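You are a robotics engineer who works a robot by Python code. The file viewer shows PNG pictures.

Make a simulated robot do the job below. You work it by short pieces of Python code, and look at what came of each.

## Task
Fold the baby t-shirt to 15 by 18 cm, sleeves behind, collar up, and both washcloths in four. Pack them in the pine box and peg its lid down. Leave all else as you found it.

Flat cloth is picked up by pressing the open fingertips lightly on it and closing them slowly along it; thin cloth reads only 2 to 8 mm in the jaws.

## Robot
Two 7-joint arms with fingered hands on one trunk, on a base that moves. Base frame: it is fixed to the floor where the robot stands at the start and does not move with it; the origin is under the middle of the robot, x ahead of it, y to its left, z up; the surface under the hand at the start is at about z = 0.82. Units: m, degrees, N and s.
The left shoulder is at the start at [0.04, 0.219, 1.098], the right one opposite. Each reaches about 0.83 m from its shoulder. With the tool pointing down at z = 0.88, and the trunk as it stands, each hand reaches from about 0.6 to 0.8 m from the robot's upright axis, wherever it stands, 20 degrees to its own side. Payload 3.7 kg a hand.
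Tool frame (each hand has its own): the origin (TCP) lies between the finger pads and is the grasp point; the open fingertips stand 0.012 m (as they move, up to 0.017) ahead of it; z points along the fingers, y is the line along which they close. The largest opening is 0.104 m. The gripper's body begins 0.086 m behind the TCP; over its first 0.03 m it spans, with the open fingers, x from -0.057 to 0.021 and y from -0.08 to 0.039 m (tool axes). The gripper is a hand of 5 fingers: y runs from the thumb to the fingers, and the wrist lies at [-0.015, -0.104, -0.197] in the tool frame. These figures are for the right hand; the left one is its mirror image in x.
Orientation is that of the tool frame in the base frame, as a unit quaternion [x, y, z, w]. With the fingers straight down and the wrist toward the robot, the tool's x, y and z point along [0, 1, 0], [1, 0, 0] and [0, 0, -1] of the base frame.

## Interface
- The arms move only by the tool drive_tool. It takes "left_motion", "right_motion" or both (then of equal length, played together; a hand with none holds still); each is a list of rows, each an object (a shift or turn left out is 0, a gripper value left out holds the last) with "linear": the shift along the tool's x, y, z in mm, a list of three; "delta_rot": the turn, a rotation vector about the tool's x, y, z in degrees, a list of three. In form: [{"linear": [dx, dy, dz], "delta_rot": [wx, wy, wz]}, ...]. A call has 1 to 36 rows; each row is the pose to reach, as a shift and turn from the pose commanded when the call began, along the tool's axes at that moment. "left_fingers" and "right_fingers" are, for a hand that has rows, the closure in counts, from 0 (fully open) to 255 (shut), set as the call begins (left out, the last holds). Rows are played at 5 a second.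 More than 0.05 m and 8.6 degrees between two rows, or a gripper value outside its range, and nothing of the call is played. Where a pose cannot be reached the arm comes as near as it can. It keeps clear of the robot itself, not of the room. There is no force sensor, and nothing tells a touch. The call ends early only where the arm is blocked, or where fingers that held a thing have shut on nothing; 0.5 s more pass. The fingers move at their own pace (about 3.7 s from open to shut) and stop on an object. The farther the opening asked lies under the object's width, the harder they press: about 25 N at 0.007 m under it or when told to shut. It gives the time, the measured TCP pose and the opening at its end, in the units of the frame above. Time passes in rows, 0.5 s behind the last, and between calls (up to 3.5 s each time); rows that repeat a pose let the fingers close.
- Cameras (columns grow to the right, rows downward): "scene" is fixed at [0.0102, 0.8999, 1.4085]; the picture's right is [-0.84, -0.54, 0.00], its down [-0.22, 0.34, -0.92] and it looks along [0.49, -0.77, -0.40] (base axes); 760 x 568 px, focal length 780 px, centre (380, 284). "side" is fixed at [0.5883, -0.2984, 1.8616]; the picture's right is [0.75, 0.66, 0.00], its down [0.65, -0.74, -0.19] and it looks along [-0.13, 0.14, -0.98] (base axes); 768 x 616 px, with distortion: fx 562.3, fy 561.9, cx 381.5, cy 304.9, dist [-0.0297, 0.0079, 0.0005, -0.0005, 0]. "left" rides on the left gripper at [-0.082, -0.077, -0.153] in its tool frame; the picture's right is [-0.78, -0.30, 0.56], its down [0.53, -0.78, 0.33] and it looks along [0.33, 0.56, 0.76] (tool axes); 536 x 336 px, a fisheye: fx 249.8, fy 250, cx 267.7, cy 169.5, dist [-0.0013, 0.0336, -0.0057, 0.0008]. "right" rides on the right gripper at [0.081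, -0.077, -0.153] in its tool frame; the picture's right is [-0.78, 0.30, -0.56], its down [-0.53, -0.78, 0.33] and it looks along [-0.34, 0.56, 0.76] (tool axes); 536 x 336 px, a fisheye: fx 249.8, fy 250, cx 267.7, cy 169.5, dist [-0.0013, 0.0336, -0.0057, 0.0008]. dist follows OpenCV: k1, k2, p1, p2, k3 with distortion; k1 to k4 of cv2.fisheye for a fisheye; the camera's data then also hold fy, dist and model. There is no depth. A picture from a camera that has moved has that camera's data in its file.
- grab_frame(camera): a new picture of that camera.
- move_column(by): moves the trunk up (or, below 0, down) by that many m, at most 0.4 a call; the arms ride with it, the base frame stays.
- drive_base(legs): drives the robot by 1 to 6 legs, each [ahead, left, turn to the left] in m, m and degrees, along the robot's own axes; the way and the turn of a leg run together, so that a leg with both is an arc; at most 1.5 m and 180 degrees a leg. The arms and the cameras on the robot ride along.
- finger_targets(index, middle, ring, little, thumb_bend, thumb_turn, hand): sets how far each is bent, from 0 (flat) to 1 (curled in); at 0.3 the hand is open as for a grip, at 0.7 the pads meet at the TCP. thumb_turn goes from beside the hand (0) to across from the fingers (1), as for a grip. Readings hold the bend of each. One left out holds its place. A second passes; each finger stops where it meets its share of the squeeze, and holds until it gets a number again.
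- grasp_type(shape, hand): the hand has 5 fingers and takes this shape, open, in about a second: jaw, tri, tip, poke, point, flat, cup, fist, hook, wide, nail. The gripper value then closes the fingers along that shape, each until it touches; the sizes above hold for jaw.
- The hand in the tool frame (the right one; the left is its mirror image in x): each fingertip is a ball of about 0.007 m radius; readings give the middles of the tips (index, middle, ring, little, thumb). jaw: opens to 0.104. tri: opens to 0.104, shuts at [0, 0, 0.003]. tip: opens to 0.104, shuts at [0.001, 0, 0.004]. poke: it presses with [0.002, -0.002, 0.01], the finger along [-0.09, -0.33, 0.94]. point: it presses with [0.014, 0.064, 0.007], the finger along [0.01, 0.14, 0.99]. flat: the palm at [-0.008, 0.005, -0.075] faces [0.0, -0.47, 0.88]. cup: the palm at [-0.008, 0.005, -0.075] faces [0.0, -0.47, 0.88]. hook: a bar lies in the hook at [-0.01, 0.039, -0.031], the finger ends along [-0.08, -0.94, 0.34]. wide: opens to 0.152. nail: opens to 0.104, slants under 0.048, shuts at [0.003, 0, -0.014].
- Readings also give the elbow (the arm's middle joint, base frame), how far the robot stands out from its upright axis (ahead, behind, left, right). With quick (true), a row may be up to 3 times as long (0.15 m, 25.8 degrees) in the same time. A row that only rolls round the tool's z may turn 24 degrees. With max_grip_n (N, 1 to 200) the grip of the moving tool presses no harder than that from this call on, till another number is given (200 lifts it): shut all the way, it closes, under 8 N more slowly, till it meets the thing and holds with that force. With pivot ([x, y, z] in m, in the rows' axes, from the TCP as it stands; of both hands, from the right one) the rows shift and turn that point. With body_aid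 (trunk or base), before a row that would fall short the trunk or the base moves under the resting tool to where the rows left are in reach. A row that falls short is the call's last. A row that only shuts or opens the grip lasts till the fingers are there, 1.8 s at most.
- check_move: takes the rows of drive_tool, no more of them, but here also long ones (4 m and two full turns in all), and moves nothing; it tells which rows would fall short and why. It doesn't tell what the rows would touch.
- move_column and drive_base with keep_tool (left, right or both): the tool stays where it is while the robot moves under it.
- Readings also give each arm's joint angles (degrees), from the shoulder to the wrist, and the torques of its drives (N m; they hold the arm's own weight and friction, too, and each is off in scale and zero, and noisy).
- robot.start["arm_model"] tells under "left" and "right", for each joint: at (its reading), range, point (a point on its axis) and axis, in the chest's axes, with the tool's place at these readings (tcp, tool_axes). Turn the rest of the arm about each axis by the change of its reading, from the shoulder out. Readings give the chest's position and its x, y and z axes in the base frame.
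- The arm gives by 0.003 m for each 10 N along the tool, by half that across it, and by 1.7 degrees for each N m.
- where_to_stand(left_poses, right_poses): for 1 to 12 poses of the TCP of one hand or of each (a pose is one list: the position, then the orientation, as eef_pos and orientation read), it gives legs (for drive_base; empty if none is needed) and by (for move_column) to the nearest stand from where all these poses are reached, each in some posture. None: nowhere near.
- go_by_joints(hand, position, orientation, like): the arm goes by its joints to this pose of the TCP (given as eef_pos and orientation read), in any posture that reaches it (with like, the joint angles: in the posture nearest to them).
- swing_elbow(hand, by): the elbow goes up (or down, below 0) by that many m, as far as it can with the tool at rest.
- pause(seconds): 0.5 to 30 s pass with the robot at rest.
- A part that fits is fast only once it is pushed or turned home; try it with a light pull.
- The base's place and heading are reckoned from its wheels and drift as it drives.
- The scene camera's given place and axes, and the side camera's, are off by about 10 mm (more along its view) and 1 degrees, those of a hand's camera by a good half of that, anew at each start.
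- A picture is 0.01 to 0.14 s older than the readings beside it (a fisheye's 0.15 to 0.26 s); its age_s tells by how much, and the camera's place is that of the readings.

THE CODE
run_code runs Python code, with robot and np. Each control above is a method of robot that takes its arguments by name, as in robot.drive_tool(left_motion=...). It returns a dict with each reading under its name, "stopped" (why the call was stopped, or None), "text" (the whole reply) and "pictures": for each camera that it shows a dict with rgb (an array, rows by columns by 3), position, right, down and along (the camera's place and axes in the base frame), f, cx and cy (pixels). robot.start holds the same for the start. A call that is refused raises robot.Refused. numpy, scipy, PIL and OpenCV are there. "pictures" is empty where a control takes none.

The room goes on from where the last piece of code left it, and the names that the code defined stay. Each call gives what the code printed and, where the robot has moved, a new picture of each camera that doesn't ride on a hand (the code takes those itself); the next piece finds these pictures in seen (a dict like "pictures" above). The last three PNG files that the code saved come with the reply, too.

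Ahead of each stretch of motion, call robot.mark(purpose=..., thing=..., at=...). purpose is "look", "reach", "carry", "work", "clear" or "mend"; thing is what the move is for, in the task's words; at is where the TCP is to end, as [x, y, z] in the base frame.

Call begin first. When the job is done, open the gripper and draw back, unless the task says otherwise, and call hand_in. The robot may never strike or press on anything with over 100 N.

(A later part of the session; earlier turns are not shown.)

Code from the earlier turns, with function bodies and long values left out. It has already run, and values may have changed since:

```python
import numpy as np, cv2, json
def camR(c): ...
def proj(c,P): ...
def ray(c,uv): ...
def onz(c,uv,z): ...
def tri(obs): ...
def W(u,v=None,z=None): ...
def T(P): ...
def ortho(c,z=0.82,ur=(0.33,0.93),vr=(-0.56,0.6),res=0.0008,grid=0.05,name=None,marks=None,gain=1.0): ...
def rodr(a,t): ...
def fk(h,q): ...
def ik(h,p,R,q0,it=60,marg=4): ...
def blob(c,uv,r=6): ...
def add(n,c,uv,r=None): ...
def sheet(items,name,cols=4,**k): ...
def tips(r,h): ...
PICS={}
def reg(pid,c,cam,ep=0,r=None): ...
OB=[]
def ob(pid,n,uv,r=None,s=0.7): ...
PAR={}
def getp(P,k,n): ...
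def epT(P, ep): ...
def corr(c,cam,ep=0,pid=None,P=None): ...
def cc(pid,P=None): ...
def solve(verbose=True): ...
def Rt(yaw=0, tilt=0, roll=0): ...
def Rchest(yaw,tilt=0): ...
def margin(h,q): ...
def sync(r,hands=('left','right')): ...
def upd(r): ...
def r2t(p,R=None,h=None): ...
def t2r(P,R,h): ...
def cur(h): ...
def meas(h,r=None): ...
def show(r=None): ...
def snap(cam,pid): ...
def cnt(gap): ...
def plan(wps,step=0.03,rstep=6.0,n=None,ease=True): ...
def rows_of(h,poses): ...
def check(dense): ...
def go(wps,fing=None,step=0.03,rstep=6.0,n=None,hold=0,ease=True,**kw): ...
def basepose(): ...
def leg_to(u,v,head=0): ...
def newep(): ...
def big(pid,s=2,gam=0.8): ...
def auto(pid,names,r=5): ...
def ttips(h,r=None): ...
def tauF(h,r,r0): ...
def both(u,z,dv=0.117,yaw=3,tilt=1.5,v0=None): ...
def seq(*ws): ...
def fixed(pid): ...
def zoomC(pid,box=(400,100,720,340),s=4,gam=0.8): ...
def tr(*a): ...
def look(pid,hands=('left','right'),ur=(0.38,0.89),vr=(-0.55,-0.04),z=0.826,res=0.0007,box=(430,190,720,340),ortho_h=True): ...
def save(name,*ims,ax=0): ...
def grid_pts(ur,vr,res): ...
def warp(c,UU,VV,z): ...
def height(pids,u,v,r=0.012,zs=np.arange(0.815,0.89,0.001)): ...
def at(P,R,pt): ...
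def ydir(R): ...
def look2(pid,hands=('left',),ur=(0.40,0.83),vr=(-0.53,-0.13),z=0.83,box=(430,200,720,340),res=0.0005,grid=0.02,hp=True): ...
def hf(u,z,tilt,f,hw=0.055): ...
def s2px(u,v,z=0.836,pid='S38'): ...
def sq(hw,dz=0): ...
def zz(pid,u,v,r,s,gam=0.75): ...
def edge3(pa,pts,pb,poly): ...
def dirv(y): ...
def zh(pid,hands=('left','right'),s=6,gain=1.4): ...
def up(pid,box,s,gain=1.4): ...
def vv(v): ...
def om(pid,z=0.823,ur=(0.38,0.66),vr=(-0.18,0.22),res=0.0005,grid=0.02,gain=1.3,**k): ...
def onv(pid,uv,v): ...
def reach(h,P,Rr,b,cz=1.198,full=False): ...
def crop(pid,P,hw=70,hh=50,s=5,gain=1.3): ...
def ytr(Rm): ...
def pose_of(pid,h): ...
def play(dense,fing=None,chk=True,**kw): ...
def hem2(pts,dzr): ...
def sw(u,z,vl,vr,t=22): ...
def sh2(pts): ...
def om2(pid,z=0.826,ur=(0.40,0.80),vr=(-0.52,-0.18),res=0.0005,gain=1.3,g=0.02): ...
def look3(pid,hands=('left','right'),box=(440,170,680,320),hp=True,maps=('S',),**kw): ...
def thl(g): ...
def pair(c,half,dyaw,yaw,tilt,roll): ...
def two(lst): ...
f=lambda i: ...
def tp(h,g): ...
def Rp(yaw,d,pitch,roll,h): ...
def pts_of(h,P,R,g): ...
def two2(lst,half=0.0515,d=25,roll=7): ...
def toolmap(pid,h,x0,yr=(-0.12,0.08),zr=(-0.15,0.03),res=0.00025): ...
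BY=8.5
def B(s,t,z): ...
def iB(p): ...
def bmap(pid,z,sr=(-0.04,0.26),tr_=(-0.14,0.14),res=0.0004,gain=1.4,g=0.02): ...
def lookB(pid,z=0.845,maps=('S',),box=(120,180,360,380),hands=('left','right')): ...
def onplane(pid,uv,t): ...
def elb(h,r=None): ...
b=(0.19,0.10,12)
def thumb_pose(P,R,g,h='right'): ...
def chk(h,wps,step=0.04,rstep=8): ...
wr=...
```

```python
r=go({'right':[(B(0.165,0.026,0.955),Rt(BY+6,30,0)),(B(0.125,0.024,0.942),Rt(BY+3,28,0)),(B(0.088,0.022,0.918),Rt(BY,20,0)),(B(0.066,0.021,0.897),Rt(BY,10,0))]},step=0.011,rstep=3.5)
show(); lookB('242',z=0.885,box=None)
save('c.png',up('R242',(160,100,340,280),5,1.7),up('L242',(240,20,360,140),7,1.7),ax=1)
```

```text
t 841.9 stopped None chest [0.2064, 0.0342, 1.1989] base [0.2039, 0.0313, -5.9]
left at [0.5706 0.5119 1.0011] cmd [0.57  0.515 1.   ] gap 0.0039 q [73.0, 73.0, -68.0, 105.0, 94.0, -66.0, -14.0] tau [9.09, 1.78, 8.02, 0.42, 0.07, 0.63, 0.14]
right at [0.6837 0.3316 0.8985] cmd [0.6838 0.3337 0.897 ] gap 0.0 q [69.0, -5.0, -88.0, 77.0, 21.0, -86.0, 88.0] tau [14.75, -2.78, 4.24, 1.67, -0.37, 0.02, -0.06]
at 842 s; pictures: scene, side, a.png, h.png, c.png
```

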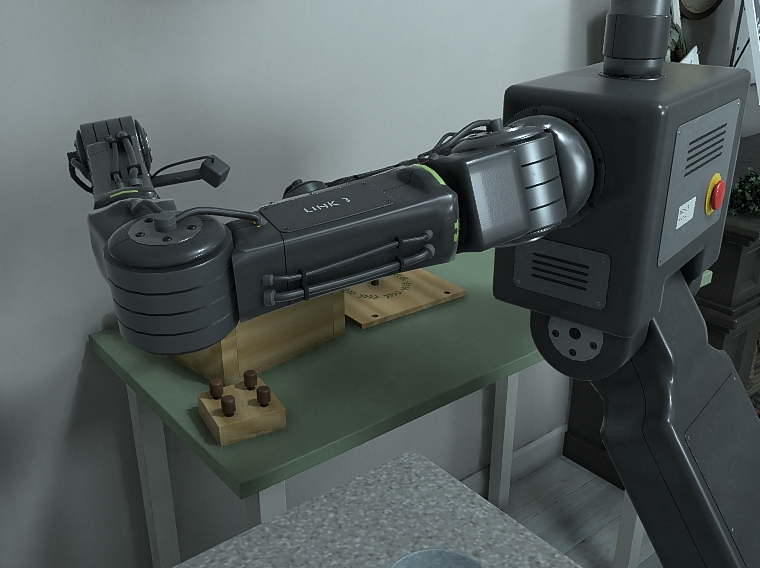

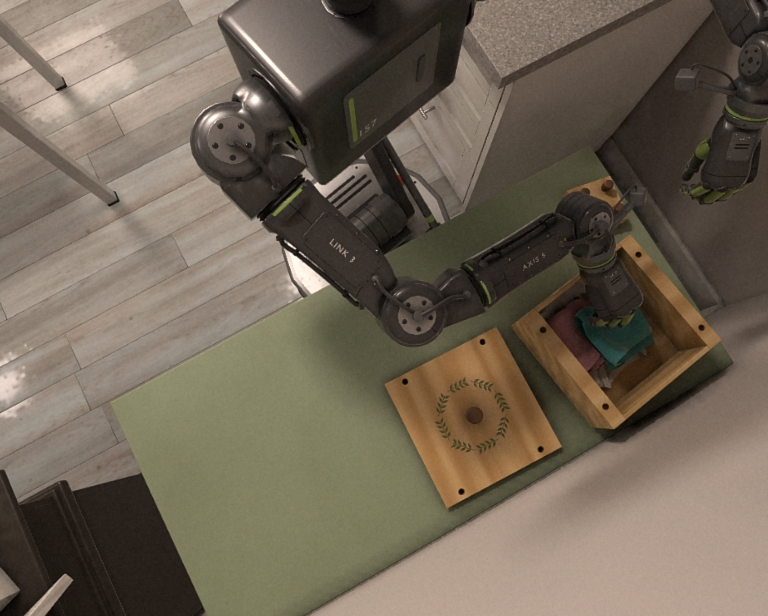

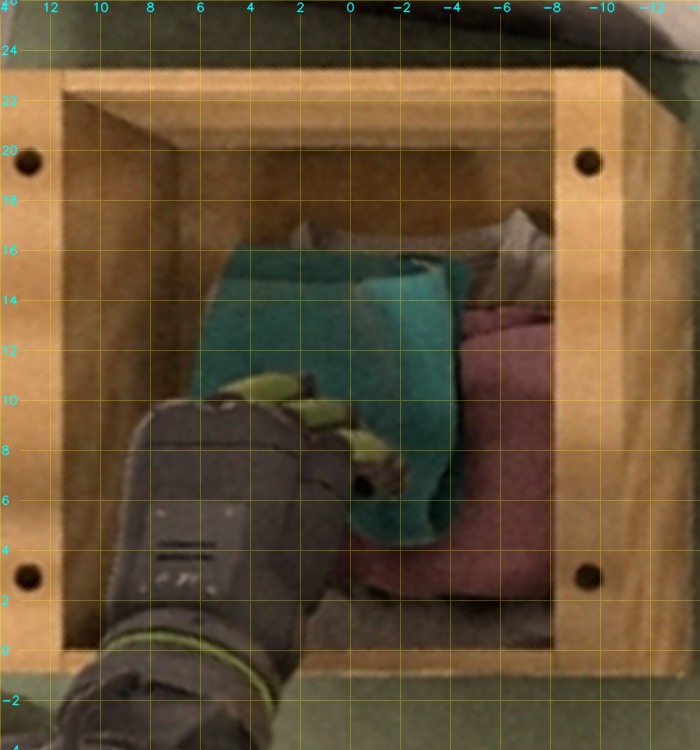

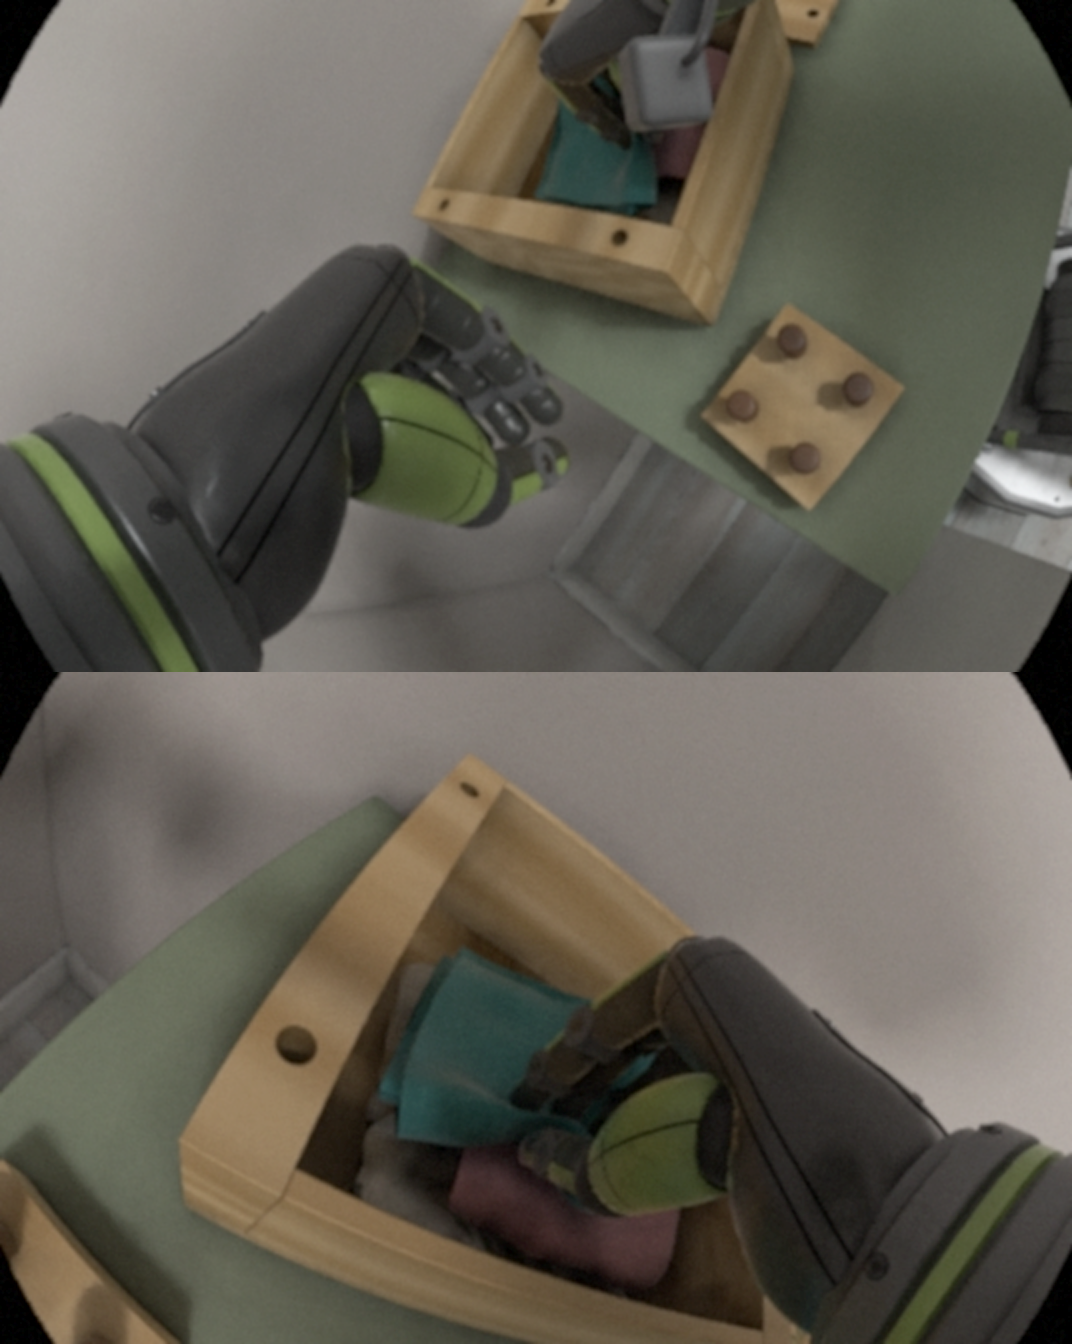

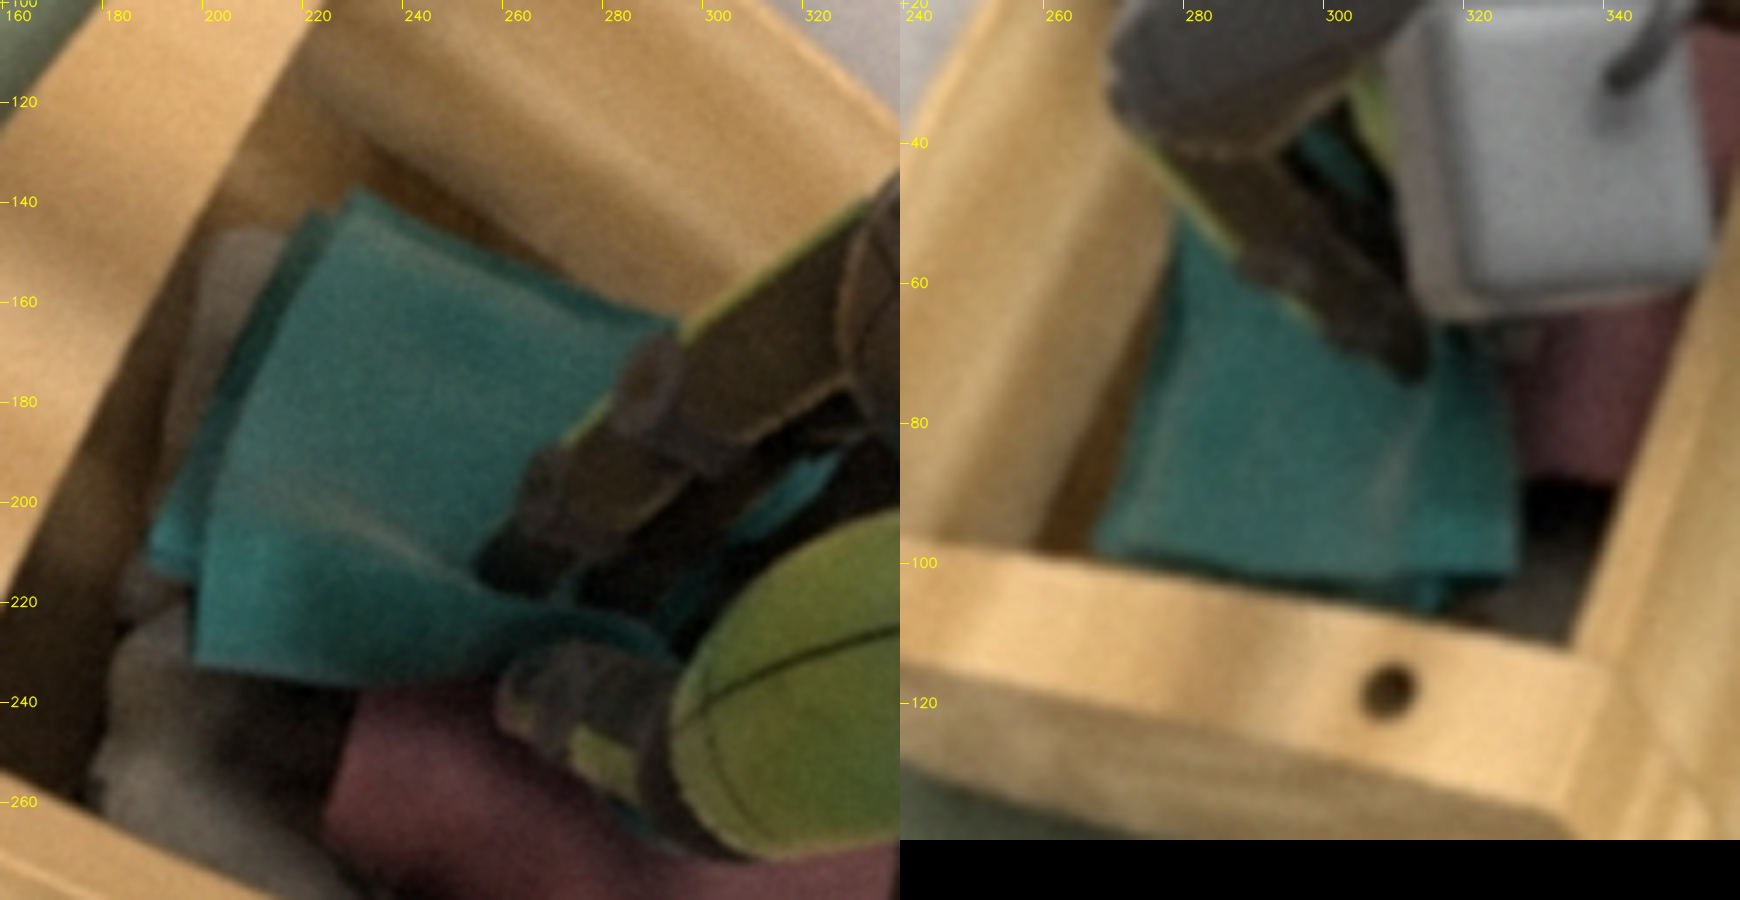

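```python
r=go({'right':[(B(0.064,0.021,0.888),Rt(BY,9,0))]},fing={'right':cnt(0.024)},n=8,ease=False)
print(r['right_finger_gap'])
robot.mark(purpose='clear',thing='teal washcloth',at=W(*B(0.05,-0.09,0.985)).tolist())
if r['right_finger_gap']>0.012:
    r=go({'right':[(B(0.064,0.021,0.925),Rt(BY,7,0)),(B(0.062,0.0,0.968),Rt(BY,3,0)),(B(0.055,-0.11,0.985),Rt(BY-5,0,0))]},step=0.022)
show(); lookB('243',z=0.885,box=None)
save('c.png',bmap('R243',0.885,gain=1.7),bmap('L243',0.885,gain=1.7),ax=1)
```

```text
0.0223
t 847.2 stopped None chest [0.2061, 0.0331, 1.1985] base [0.2039, 0.0313, -5.9]
left at [0.5707 0.5123 1.0014] cmd [0.57  0.515 1.   ] gap 0.0039 q [73.0, 73.0, -68.0, 104.0, 94.0, -66.0, -14.0] tau [9.15, 2.11, 8.03, 0.11, 0.06, 0.65, 0.19]
right at [0.6928 0.1999 0.9861] cmd [0.6922 0.2025 0.985 ] gap 0.023 q [80.0, 17.0, -82.0, 100.0, 44.0, -96.0, 86.0] tau [16.47, -1.26, 5.23, 0.16, -0.41, -0.14, -0.07]
at 847 s; pictures: scene, side, a.png, h.png, c.png
```

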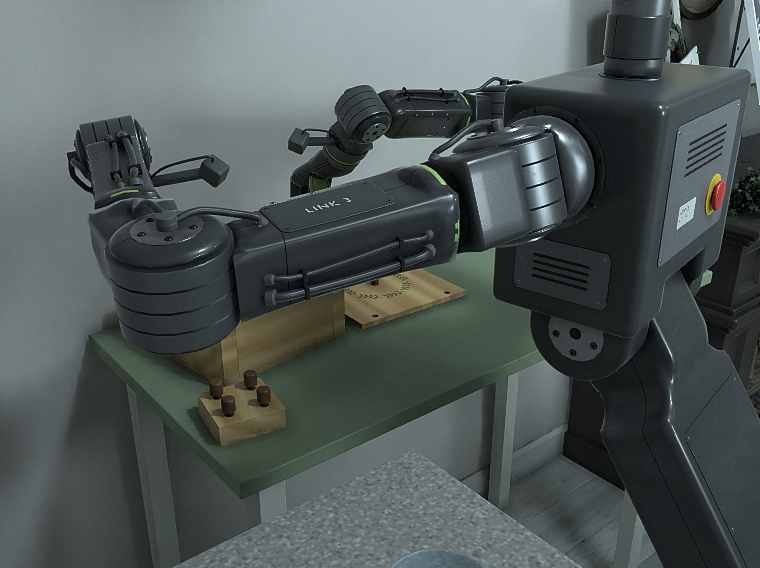

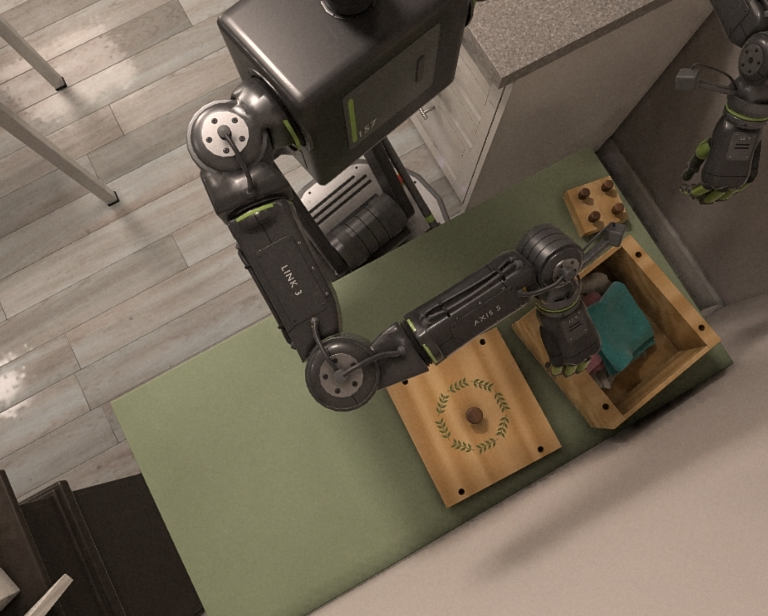

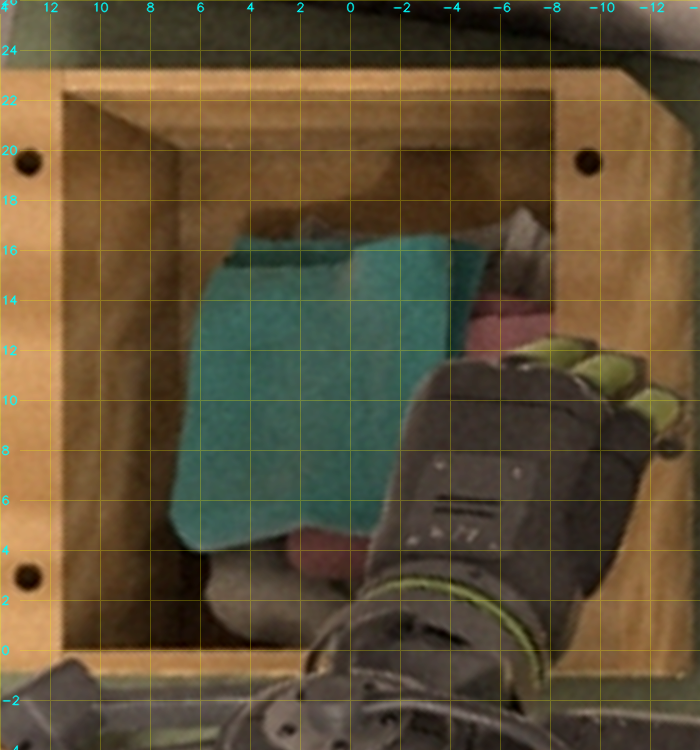

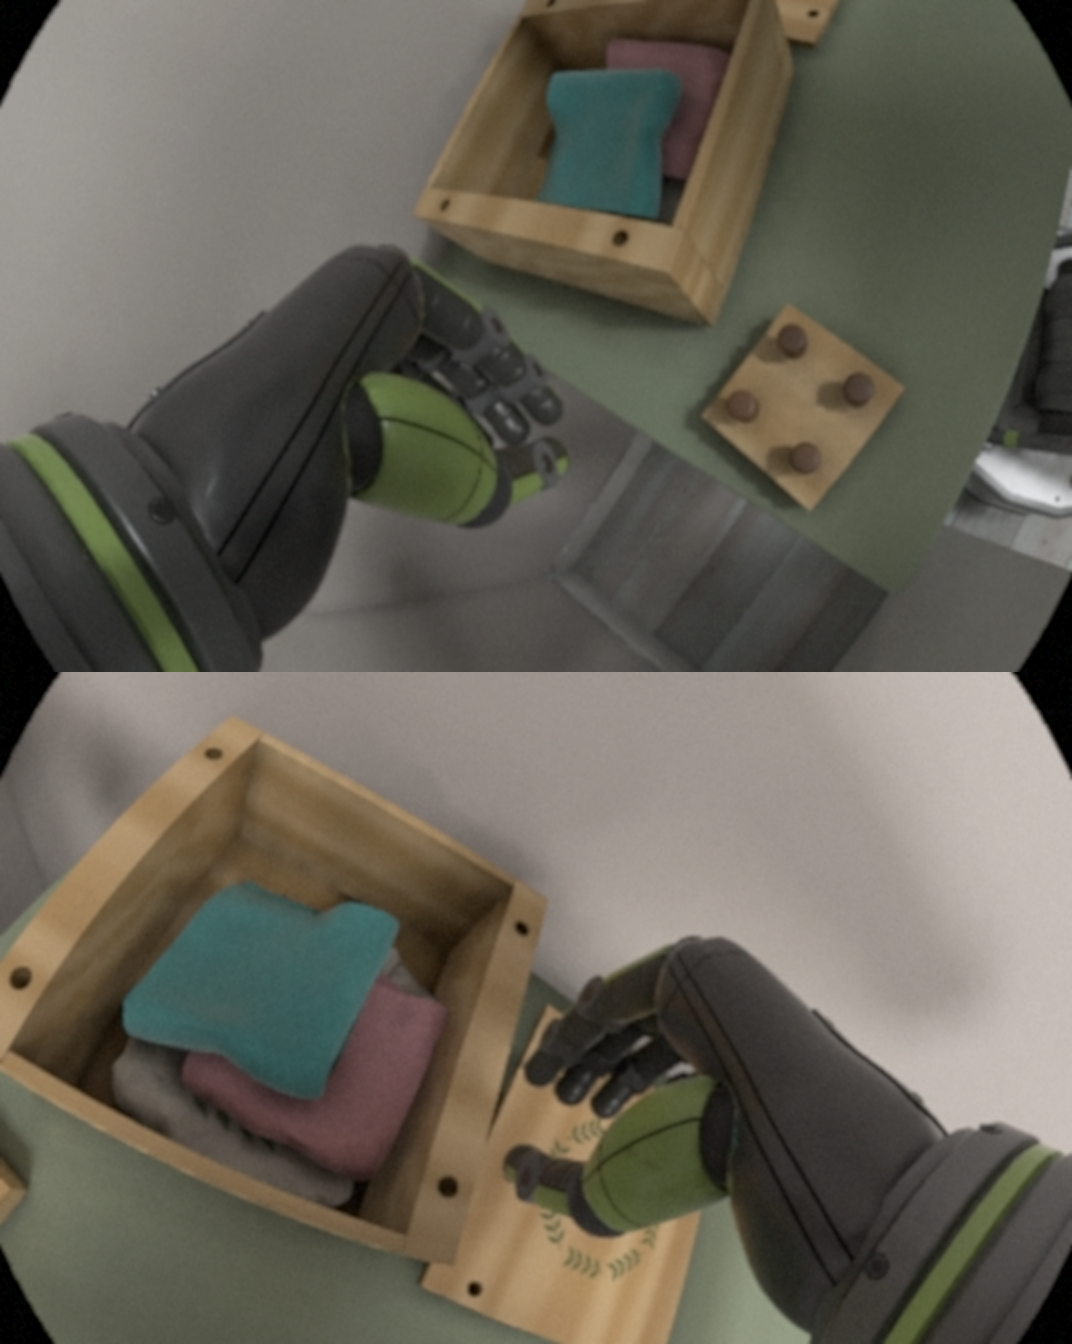

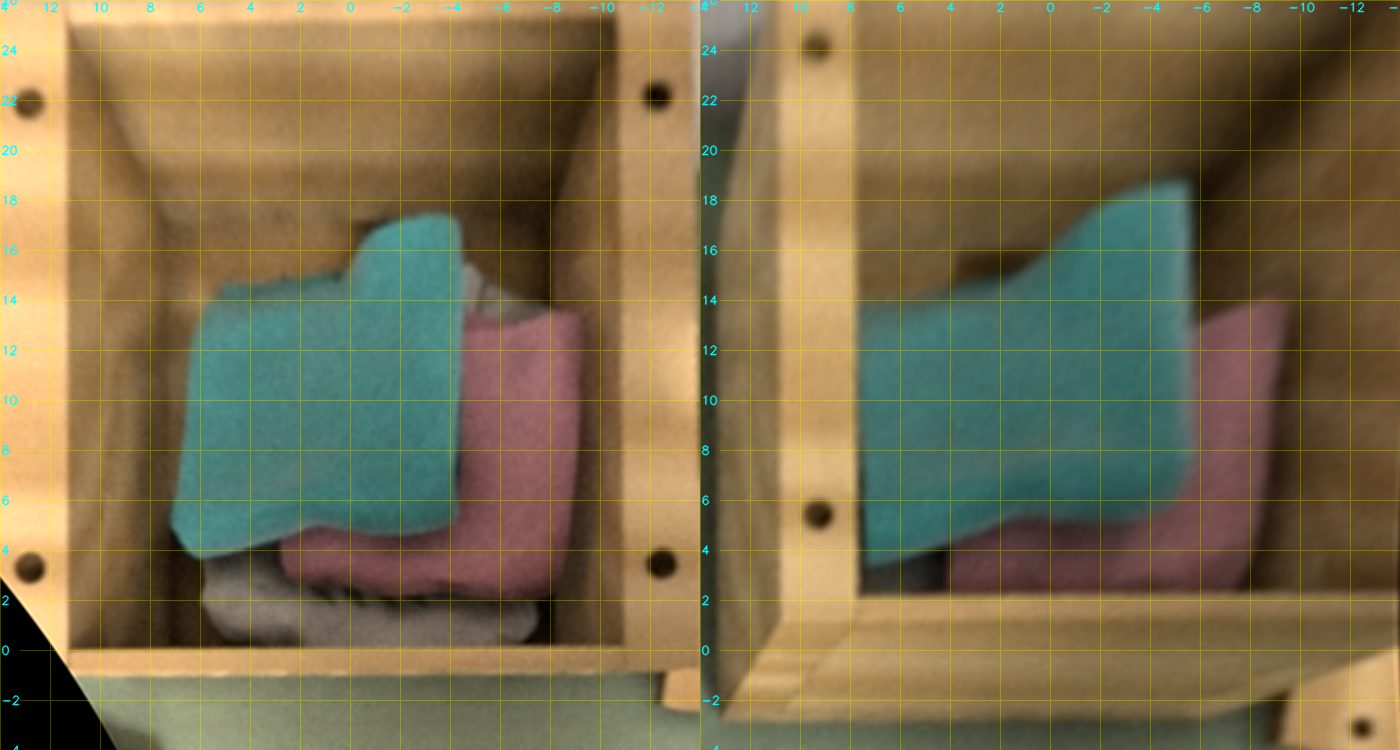

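```python
for a in [(('R243',(198,124)),('L243',(276,37)),('S243',(617,375))),(('R243',(161,208)),('L243',(336,37))),(('R243',(222,168)),('L243',(305,21)))]:
    p=tr(*a); print('  ',iB(p))
ims=[]
for pid,uv in [('R226',(237,112)),('R235',(316,319)),('R239',(272,318)),('S243',(474,415)),('C239',(374,275)),('C222',(375,273)),('L210',(456,139)),('R221',(306,317))]:
    x,y=uv; H,Wd=PICS[pid]['c']['rgb'].shape[:2]; x0=min(max(x-22,0),Wd-44); y0=min(max(y-22,0),H-44)
    ims.append(up(pid,(x0,y0,x0+44,y0+44),9,1.4))
save('h.png',np.concatenate(ims[:4],1),np.concatenate(ims[4:],1))
```

```text
[0.7948 0.2859 0.8941] [[2.6, -0.4], [3.1, 0.4], [3.2, -0.3]]
   [ 0.1687 -0.0427  0.8941]
[0.6827 0.2714 0.897 ] [[-0.1, -1.4], [0.9, -0.1]]
   [ 0.0557 -0.0405  0.897 ]
[0.7696 0.2347 0.8846] [[0.1, -1.9], [1.3, -0.1]]
   [ 0.1363 -0.0896  0.8846]
at 847 s; pictures: h.png
```

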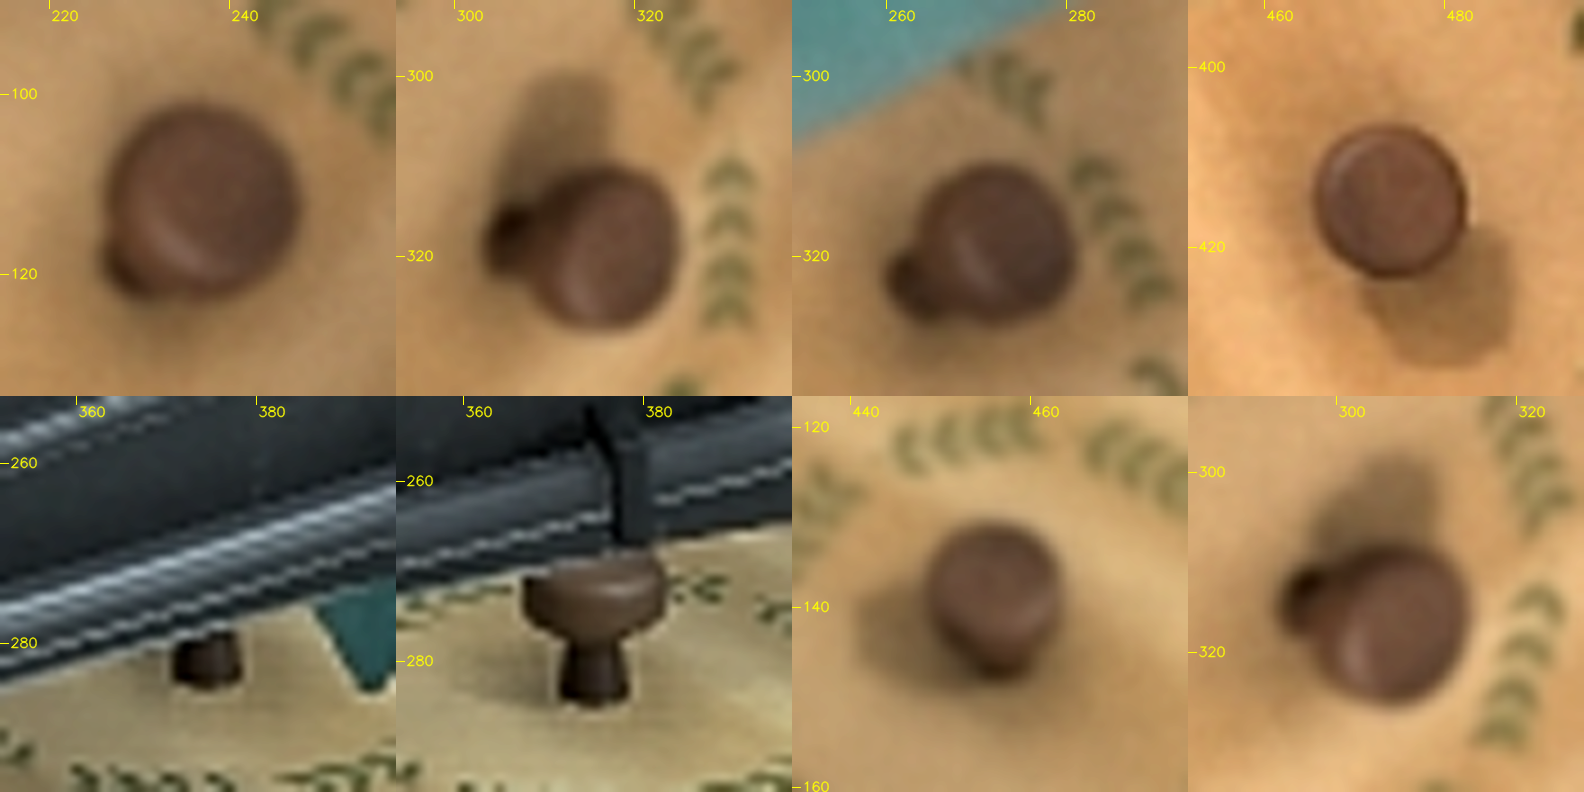

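```python
print(len(OB),sorted({o[0] for o in OB}))
auto('L226',['bFR','bNR','lFL','lNL'],r=5)
auto('R226',['bNR','lFL','lFR','lNL','lNR'],r=6)
auto('R235',['bNL','bFL','bNR','lFR'],r=7)
auto('R243',['bNL','bFL','bFR','bNR','lNL'],r=8)
auto('L243',['bFL','bNL','lNL'],r=6)
auto('S236',['bNL','bFL','bFR','bNR','lNL','lFL','lFR','lNR'],r=5)
ims=[up('L226',(305,215,425,335),6,1.5),up('L243',(345,145,465,265),6,1.5)]
ims2=[up('C243',(190,360,300,450),7,1.5),up('R239',(65,90,145,160),9,1.5)]
save('h.png',np.concatenate(ims,1)); save('c.png',*ims2,ax=1); save('a.png',up('S243',(555,170,635,245),9,1.3),up('R227',(268,18,328,68),13,1.4),ax=1)
```

```text
108 ['C0', 'C12', 'C19', 'C3', 'L0', 'L12', 'L131', 'L148', 'L19', 'L2', 'L210', 'L3', 'L42', 'R0', 'R1', 'R12', 'R131', 'R19', 'R210', 'R3', 'R42', 'S0', 'S12', 'S18', 'S3']
L226 {'bFR': [0.0, 0.2], 'bNR': [-0.4, -0.1], 'lFL': [-0.3, -0.1], 'lNL': [-0.4, -0.4]}
R226 {'bNR': [0.7, 0.9], 'lFL': [0.2, 0.3], 'lFR': [-0.2, 0.5], 'lNL': [0.5, 0.6], 'lNR': [0.2, 0.1]}
R235 {'bNL': [-0.6, 0.0], 'bFL': [-1.2, -0.2], 'bNR': [-0.4, -1.0], 'lFR': [3.3, -4.5]}
R243 {'bNL': [1.2, 2.4], 'bFL': [-0.3, 2.2], 'bFR': [-0.5, 0.1], 'bNR': [0.5, -0.0], 'lNL': [1.0, -0.2]}
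L243 {'bFL': [-1.0, -0.4], 'bNL': [-1.2, -1.0], 'lNL': [-1.8, -0.9]}
S236 {'bNL': [0.1, -0.1], 'bFL': [-0.0, 0.1], 'bFR': [0.0, -0.0], 'bNR': [-0.0, -0.3], 'lNL': [0.0, 0.1], 'lFL': [-0.2, 0.3], 'lFR': [-0.1, 0.2], 'lNR': [0.2, 0.1]}
at 847 s; pictures: h.png, c.png, a.png
```

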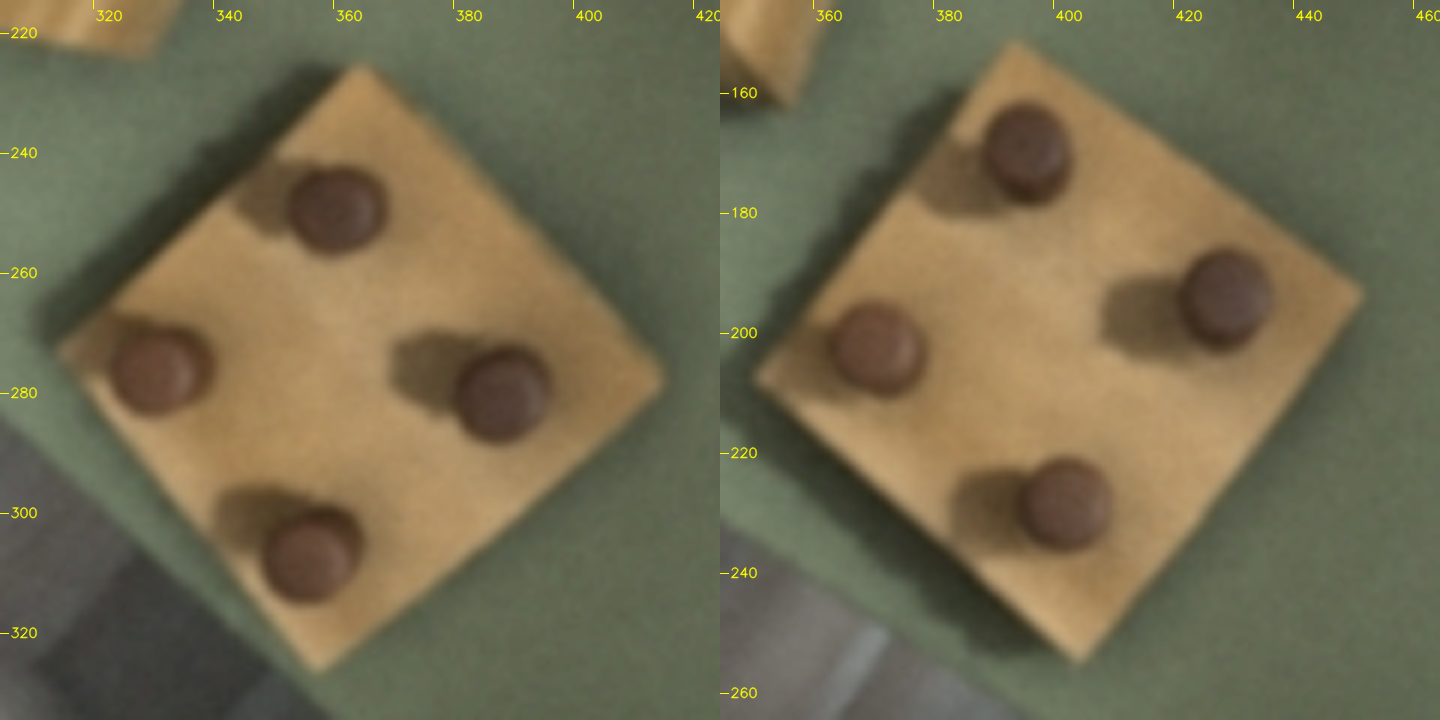

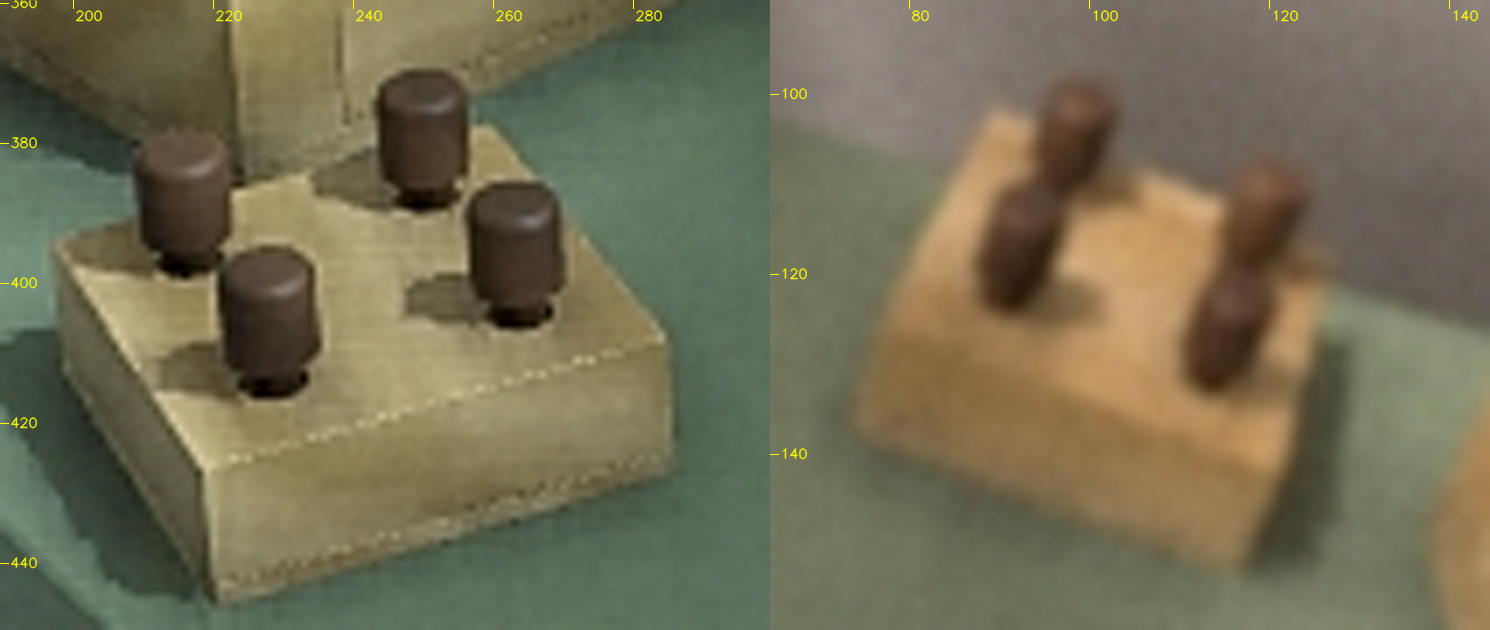

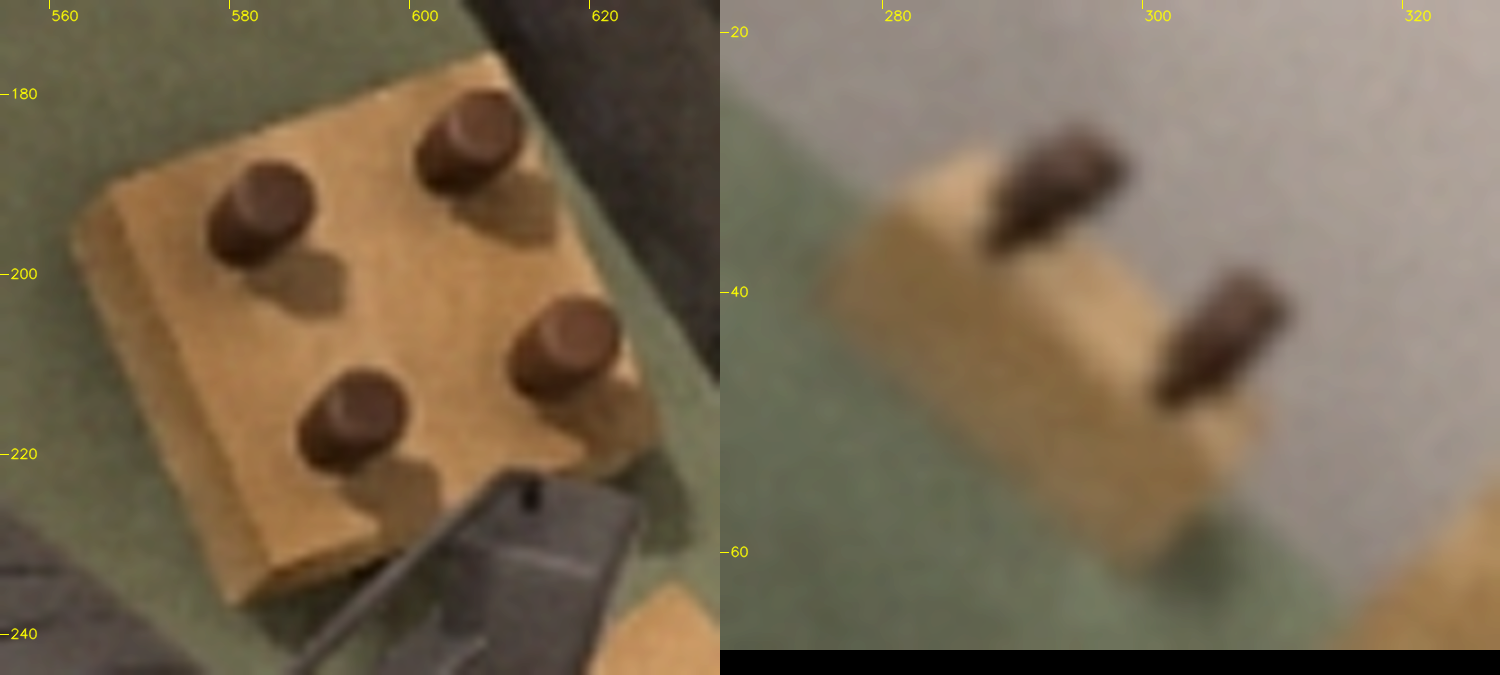

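```python
OB[:]=[o for o in OB if not(o[0]=='R235' and o[1]=='lFR')]
for pid,dd in {'C243':dict(pFL=(215.6,380.8),pFR=(249.8,372.0),pNL=(227.8,397.4),pNR=(262.8,388.2)),
 'L243':dict(pFR=(395.7,169.2),pFL=(370.0,202.3),pNR=(429.2,193.8),pNL=(402.5,229.0)),
 'L226':dict(pFR=(359.7,249.7),pFL=(330.0,276.7),pNR=(387.8,280.8),pNL=(355.3,307.8)),
 'S243':dict(pNR=(585.1,191.7),pNL=(608.4,183.7),pFR=(595.5,214.8),pFL=(619.1,206.7),knob=(474.1,414.7)),
 'R226':dict(knob=(238.1,110.8)),'R235':dict(knob=(318.6,319.3)),'C222':dict(knob=(374.5,269.8))}.items():
    for n,uv in dd.items(): ob(pid,n,uv)
import time; t0=time.time(); solve(True); print(time.time()-t0)
for k in PAR:
    if k[0]=='off' and k[1][1:].isdigit() and int(k[1][1:])>=210: print(k,np.round(PAR[k][:3]*1000,1),np.round(np.degrees(PAR[k][3:]),2))
```

```text
cost 29.397773132776535 [('L0', 'tFL', [0.9, 3.0]), ('S0', 'left0', [-1.7, 0.4]), ('R0', 'right4', [0.6, -2.1])]
('cam', 'side') [-2.7  3.3  2.8] [-0.53 -0.8  -0.15]
('cam', 'scene') [2.3 6.3 4.3] [0.32 0.64 0.25]
('cam', 'left') [ 2.1 -0.2  2.1] [-0.05 -0.8  -0.16]
('arm', 'left') [ 0.0006  0.0008 -0.0013]
('cam', 'right') [-2.  -5.6 -2.3] [-0.31  0.18  0.96]
('arm', 'right') [-0.0004 -0.0005  0.0021]
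('ep', 1) [-0.0007  0.0051 -0.0026]
('ep', 2) [-0.0019  0.0072 -0.007 ]
('ep', 3) [-0.0019  0.0043 -0.0058]
('ep', 4) [ 0.003  -0.0022 -0.0111]
('ep', 5) [ 0.0007 -0.0009 -0.0137]
('ep', 6) [-0.002   0.0091 -0.0253]
('ep', 7) [ 0.0048 -0.0016 -0.0192]
bFL [0.7895 0.437  0.9245]
bFR [0.8217 0.2246 0.9245]
bNL [0.6322 0.4133 0.9246]
bNR [0.6645 0.2007 0.9245]
hL12 [ 0.7376 -0.1618  0.8287]
hL19 [ 0.6956 -0.167   0.8293]
hR19 [ 0.7126 -0.4219  0.8301]
hemR [ 0.4539 -0.4381  0.8263]
knob [0.7355 0.038  0.8603]
lFL [0.8449 0.1143 0.8333]
lFR [ 0.8398 -0.0452  0.8332]
lNL [0.6305 0.1205 0.8333]
lNR [ 0.6252 -0.039   0.8333]
pFL [0.5384 0.4605 0.8746]
pFR [0.5306 0.4138 0.8747]
pNL [0.4913 0.468  0.8749]
pNR [0.4837 0.4213 0.8746]
sLb [ 0.6389 -0.1339  0.824 ]
sLt [ 0.7113 -0.0873  0.8229]
sRb [ 0.6406 -0.4736  0.8326]
sRt [ 0.7127 -0.5202  0.8257]
tBL [0.8883 0.5109 0.8192]
tBR [ 0.892  -0.5304  0.8195]
tFL [0.3944 0.5096 0.8195]
tFR [ 0.3983 -0.5317  0.8195]
10.828209638595581
('off', 'R226') [0.2 0.2 0.4] [-0.04 -0.04  0.1 ]
('off', 'R243') [0.1 0.2 0.9] [ 0.13 -0.1  -0.12]
('off', 'L243') [-0.4 -0.2 -0.9] [ 0.06  0.12 -0.06]
('off', 'L226') [-0.2  0.5  0.7] [ 0.04 -0.03 -0.02]
('off', 'R235') [-0.1 -0.5  0.1] [-0.02 -0.   -0.14]
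('off', 'R210') [-0.2 -0.  -0.3] [-0.08  0.04  0.06]
('off', 'L210') [ 0.7 -0.2 -0.1] [-0.12 -0.11  0.1 ]
at 847 s; pictures: none, as the robot has not moved
```

```python
PT={k[1]:T(v) for k,v in PAR.items() if k[0]=='pt'}
Lh=np.array([PT[n] for n in('lNL','lFL','lFR','lNR')]); Bh=np.array([PT[n] for n in('bNR','bNL','bFL','bFR')])
def fit2(A,Bq):
    a=A[:,:2]-A[:,:2].mean(0); c=Bq[:,:2]-Bq[:,:2].mean(0)
    th=np.arctan2((a[:,0]*c[:,1]-a[:,1]*c[:,0]).sum(),(a*c).sum()); Rm=np.array([[np.cos(th),-np.sin(th)],[np.sin(th),np.cos(th)]])
    return np.degrees(th),(c-a@Rm.T)*1000
print(fit2(Lh,Bh),Lh.mean(0),Bh.mean(0),PT['knob'])
K=PT['knob']
for y in(-25,-15,-5,80,90,100):
    y2=y+100.3 if y<50 else y-79.7
    print(y,reach('right',np.array([K[0],K[1],0.852]),Rt(y,0,0),b,full=True),'\n  ->',y2,reach('right',np.array([0.727,0.319,0.957]),Rt(y2,0,0),b,full=True))
save('a.png',om2('S236',z=0.8333,ur=(0.59,0.89),vr=(-0.10,0.19),res=0.0004))
```

```text
(np.float64(100.35948121095495), array([[ 0.2496, -0.3896],
       [ 0.2915,  0.1887],
       [-0.1379,  0.1777],
       [-0.4032,  0.0233]])) [0.7351 0.0376 0.8333] [0.727  0.3189 0.9246] [0.7355 0.038  0.8603]
-25 (array([ 71.,  34., -93., 100.,  36., -90., 108.]), 0.0, array([ 0.565, -0.21 ,  1.109])) 
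  -> 75.3 (array([ 81.,   5., -83.,  62.,  85., -55.,  -9.]), 0.0, array([ 0.587, -0.05 ,  1.152]))
-15 (array([ 69.,  37., -91., 102.,  34., -84.,  99.]), 0.0, array([ 0.557, -0.228,  1.106])) 
  -> 85.3 (array([ 80.,   3., -80.,  55.,  92., -58., -26.]), 0.0, array([ 0.584, -0.039,  1.148]))
-5 (array([ 68.,  40., -90., 104.,  33., -78.,  90.]), 0.0, array([ 0.549, -0.244,  1.104])) 
  -> 95.3 (array([ 80.,  -0., -77.,  47.,  98., -64., -43.]), 0.0, array([ 0.579, -0.021,  1.147]))
80 (array([ 67.,  47., -83.,  84.,  99., -48., -41.]), 0.0, array([ 0.533, -0.274,  1.111])) 
  -> 0.29999999999999716 (array([ 85.,  -7., -92.,  64.,  50., -83.,  87.]), 0.0, array([0.57 , 0.015, 1.173]))
90 (array([ 66.,  44., -80.,  79., 105., -56., -55.]), 0.0, array([ 0.539, -0.262,  1.104])) 
  -> 10.299999999999997 (array([ 85.,  -4., -91.,  68.,  49., -78.,  79.]), 0.0, array([ 0.577, -0.003,  1.17 ]))
100 (array([ 66.,  41., -78.,  73., 108., -63., -67.]), 0.0, array([ 0.545, -0.247,  1.099])) 
  -> 20.299999999999997 (array([ 84.,  -0., -90.,  71.,  50., -73.,  69.]), 0.0, array([ 0.582, -0.02 ,  1.166]))
at 847 s; pictures: a.png
```

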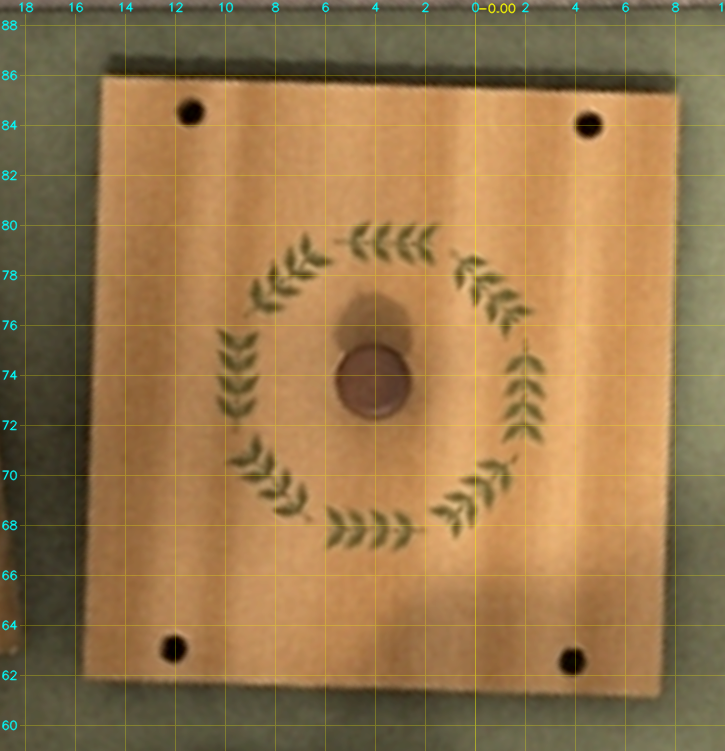

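```python
YK=-15; RK=Rt(YK,0,0)
gk=at((K[0],K[1],0.855),RK,(-0.002,0,0))
robot.mark(purpose='reach',thing='lid of the pine box',at=W(*gk[0]).tolist())
r=go({'right':[((0.725,0.085,0.955),Rt(-10,0,0)),(gk[0]+[0,0.002,0.035],RK)]},fing={'right':cnt(0.046)},step=0.025)
show(); print(ttips('right')); rfree=r
snap('right','R244'); fixed('244')
c=cc('R244'); print({n:proj(c,PAR[('pt',n)]).round(1) for n in('knob','lNL','lFL','lFR','lNR','bNR','bFR')})
save('h.png',big('R244'),up('R244',(200,160,340,300),5,1.3))
```

```text
t 849.9 stopped None chest [0.2062, 0.0325, 1.1991] base [0.2039, 0.0313, -5.9]
left at [0.5709 0.5124 1.0014] cmd [0.5702 0.5155 0.9999] gap 0.0039 q [73.0, 73.0, -68.0, 104.0, 94.0, -66.0, -14.0] tau [9.36, 1.36, 7.96, 0.13, 0.07, 0.61, 0.14]
right at [0.7362 0.0391 0.8905] cmd [0.736  0.0419 0.89  ] gap 0.0449 q [70.0, 38.0, -85.0, 104.0, 36.0, -89.0, 94.0] tau [14.95, 0.2, 5.08, 0.59, -0.54, -0.25, -0.02]
[[ 0.7657  0.0371  0.8864]
 [ 0.7626  0.0209  0.8864]
 [ 0.7576  0.0049  0.8903]
 [ 0.7561 -0.0108  0.9028]
 [ 0.7067  0.0471  0.8873]]
{'knob': array([252.5, 227.5]), 'lNL': array([133.6, 336.1]), 'lFL': array([186.6, 110.4]), 'lFR': array([305. , 162.2]), 'lNR': array([294.7, 341.9]), 'bNR': array([-16.5, 275.6]), 'bFR': array([76.6, 12.4])}
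at 850 s; pictures: scene, side, h.png
```

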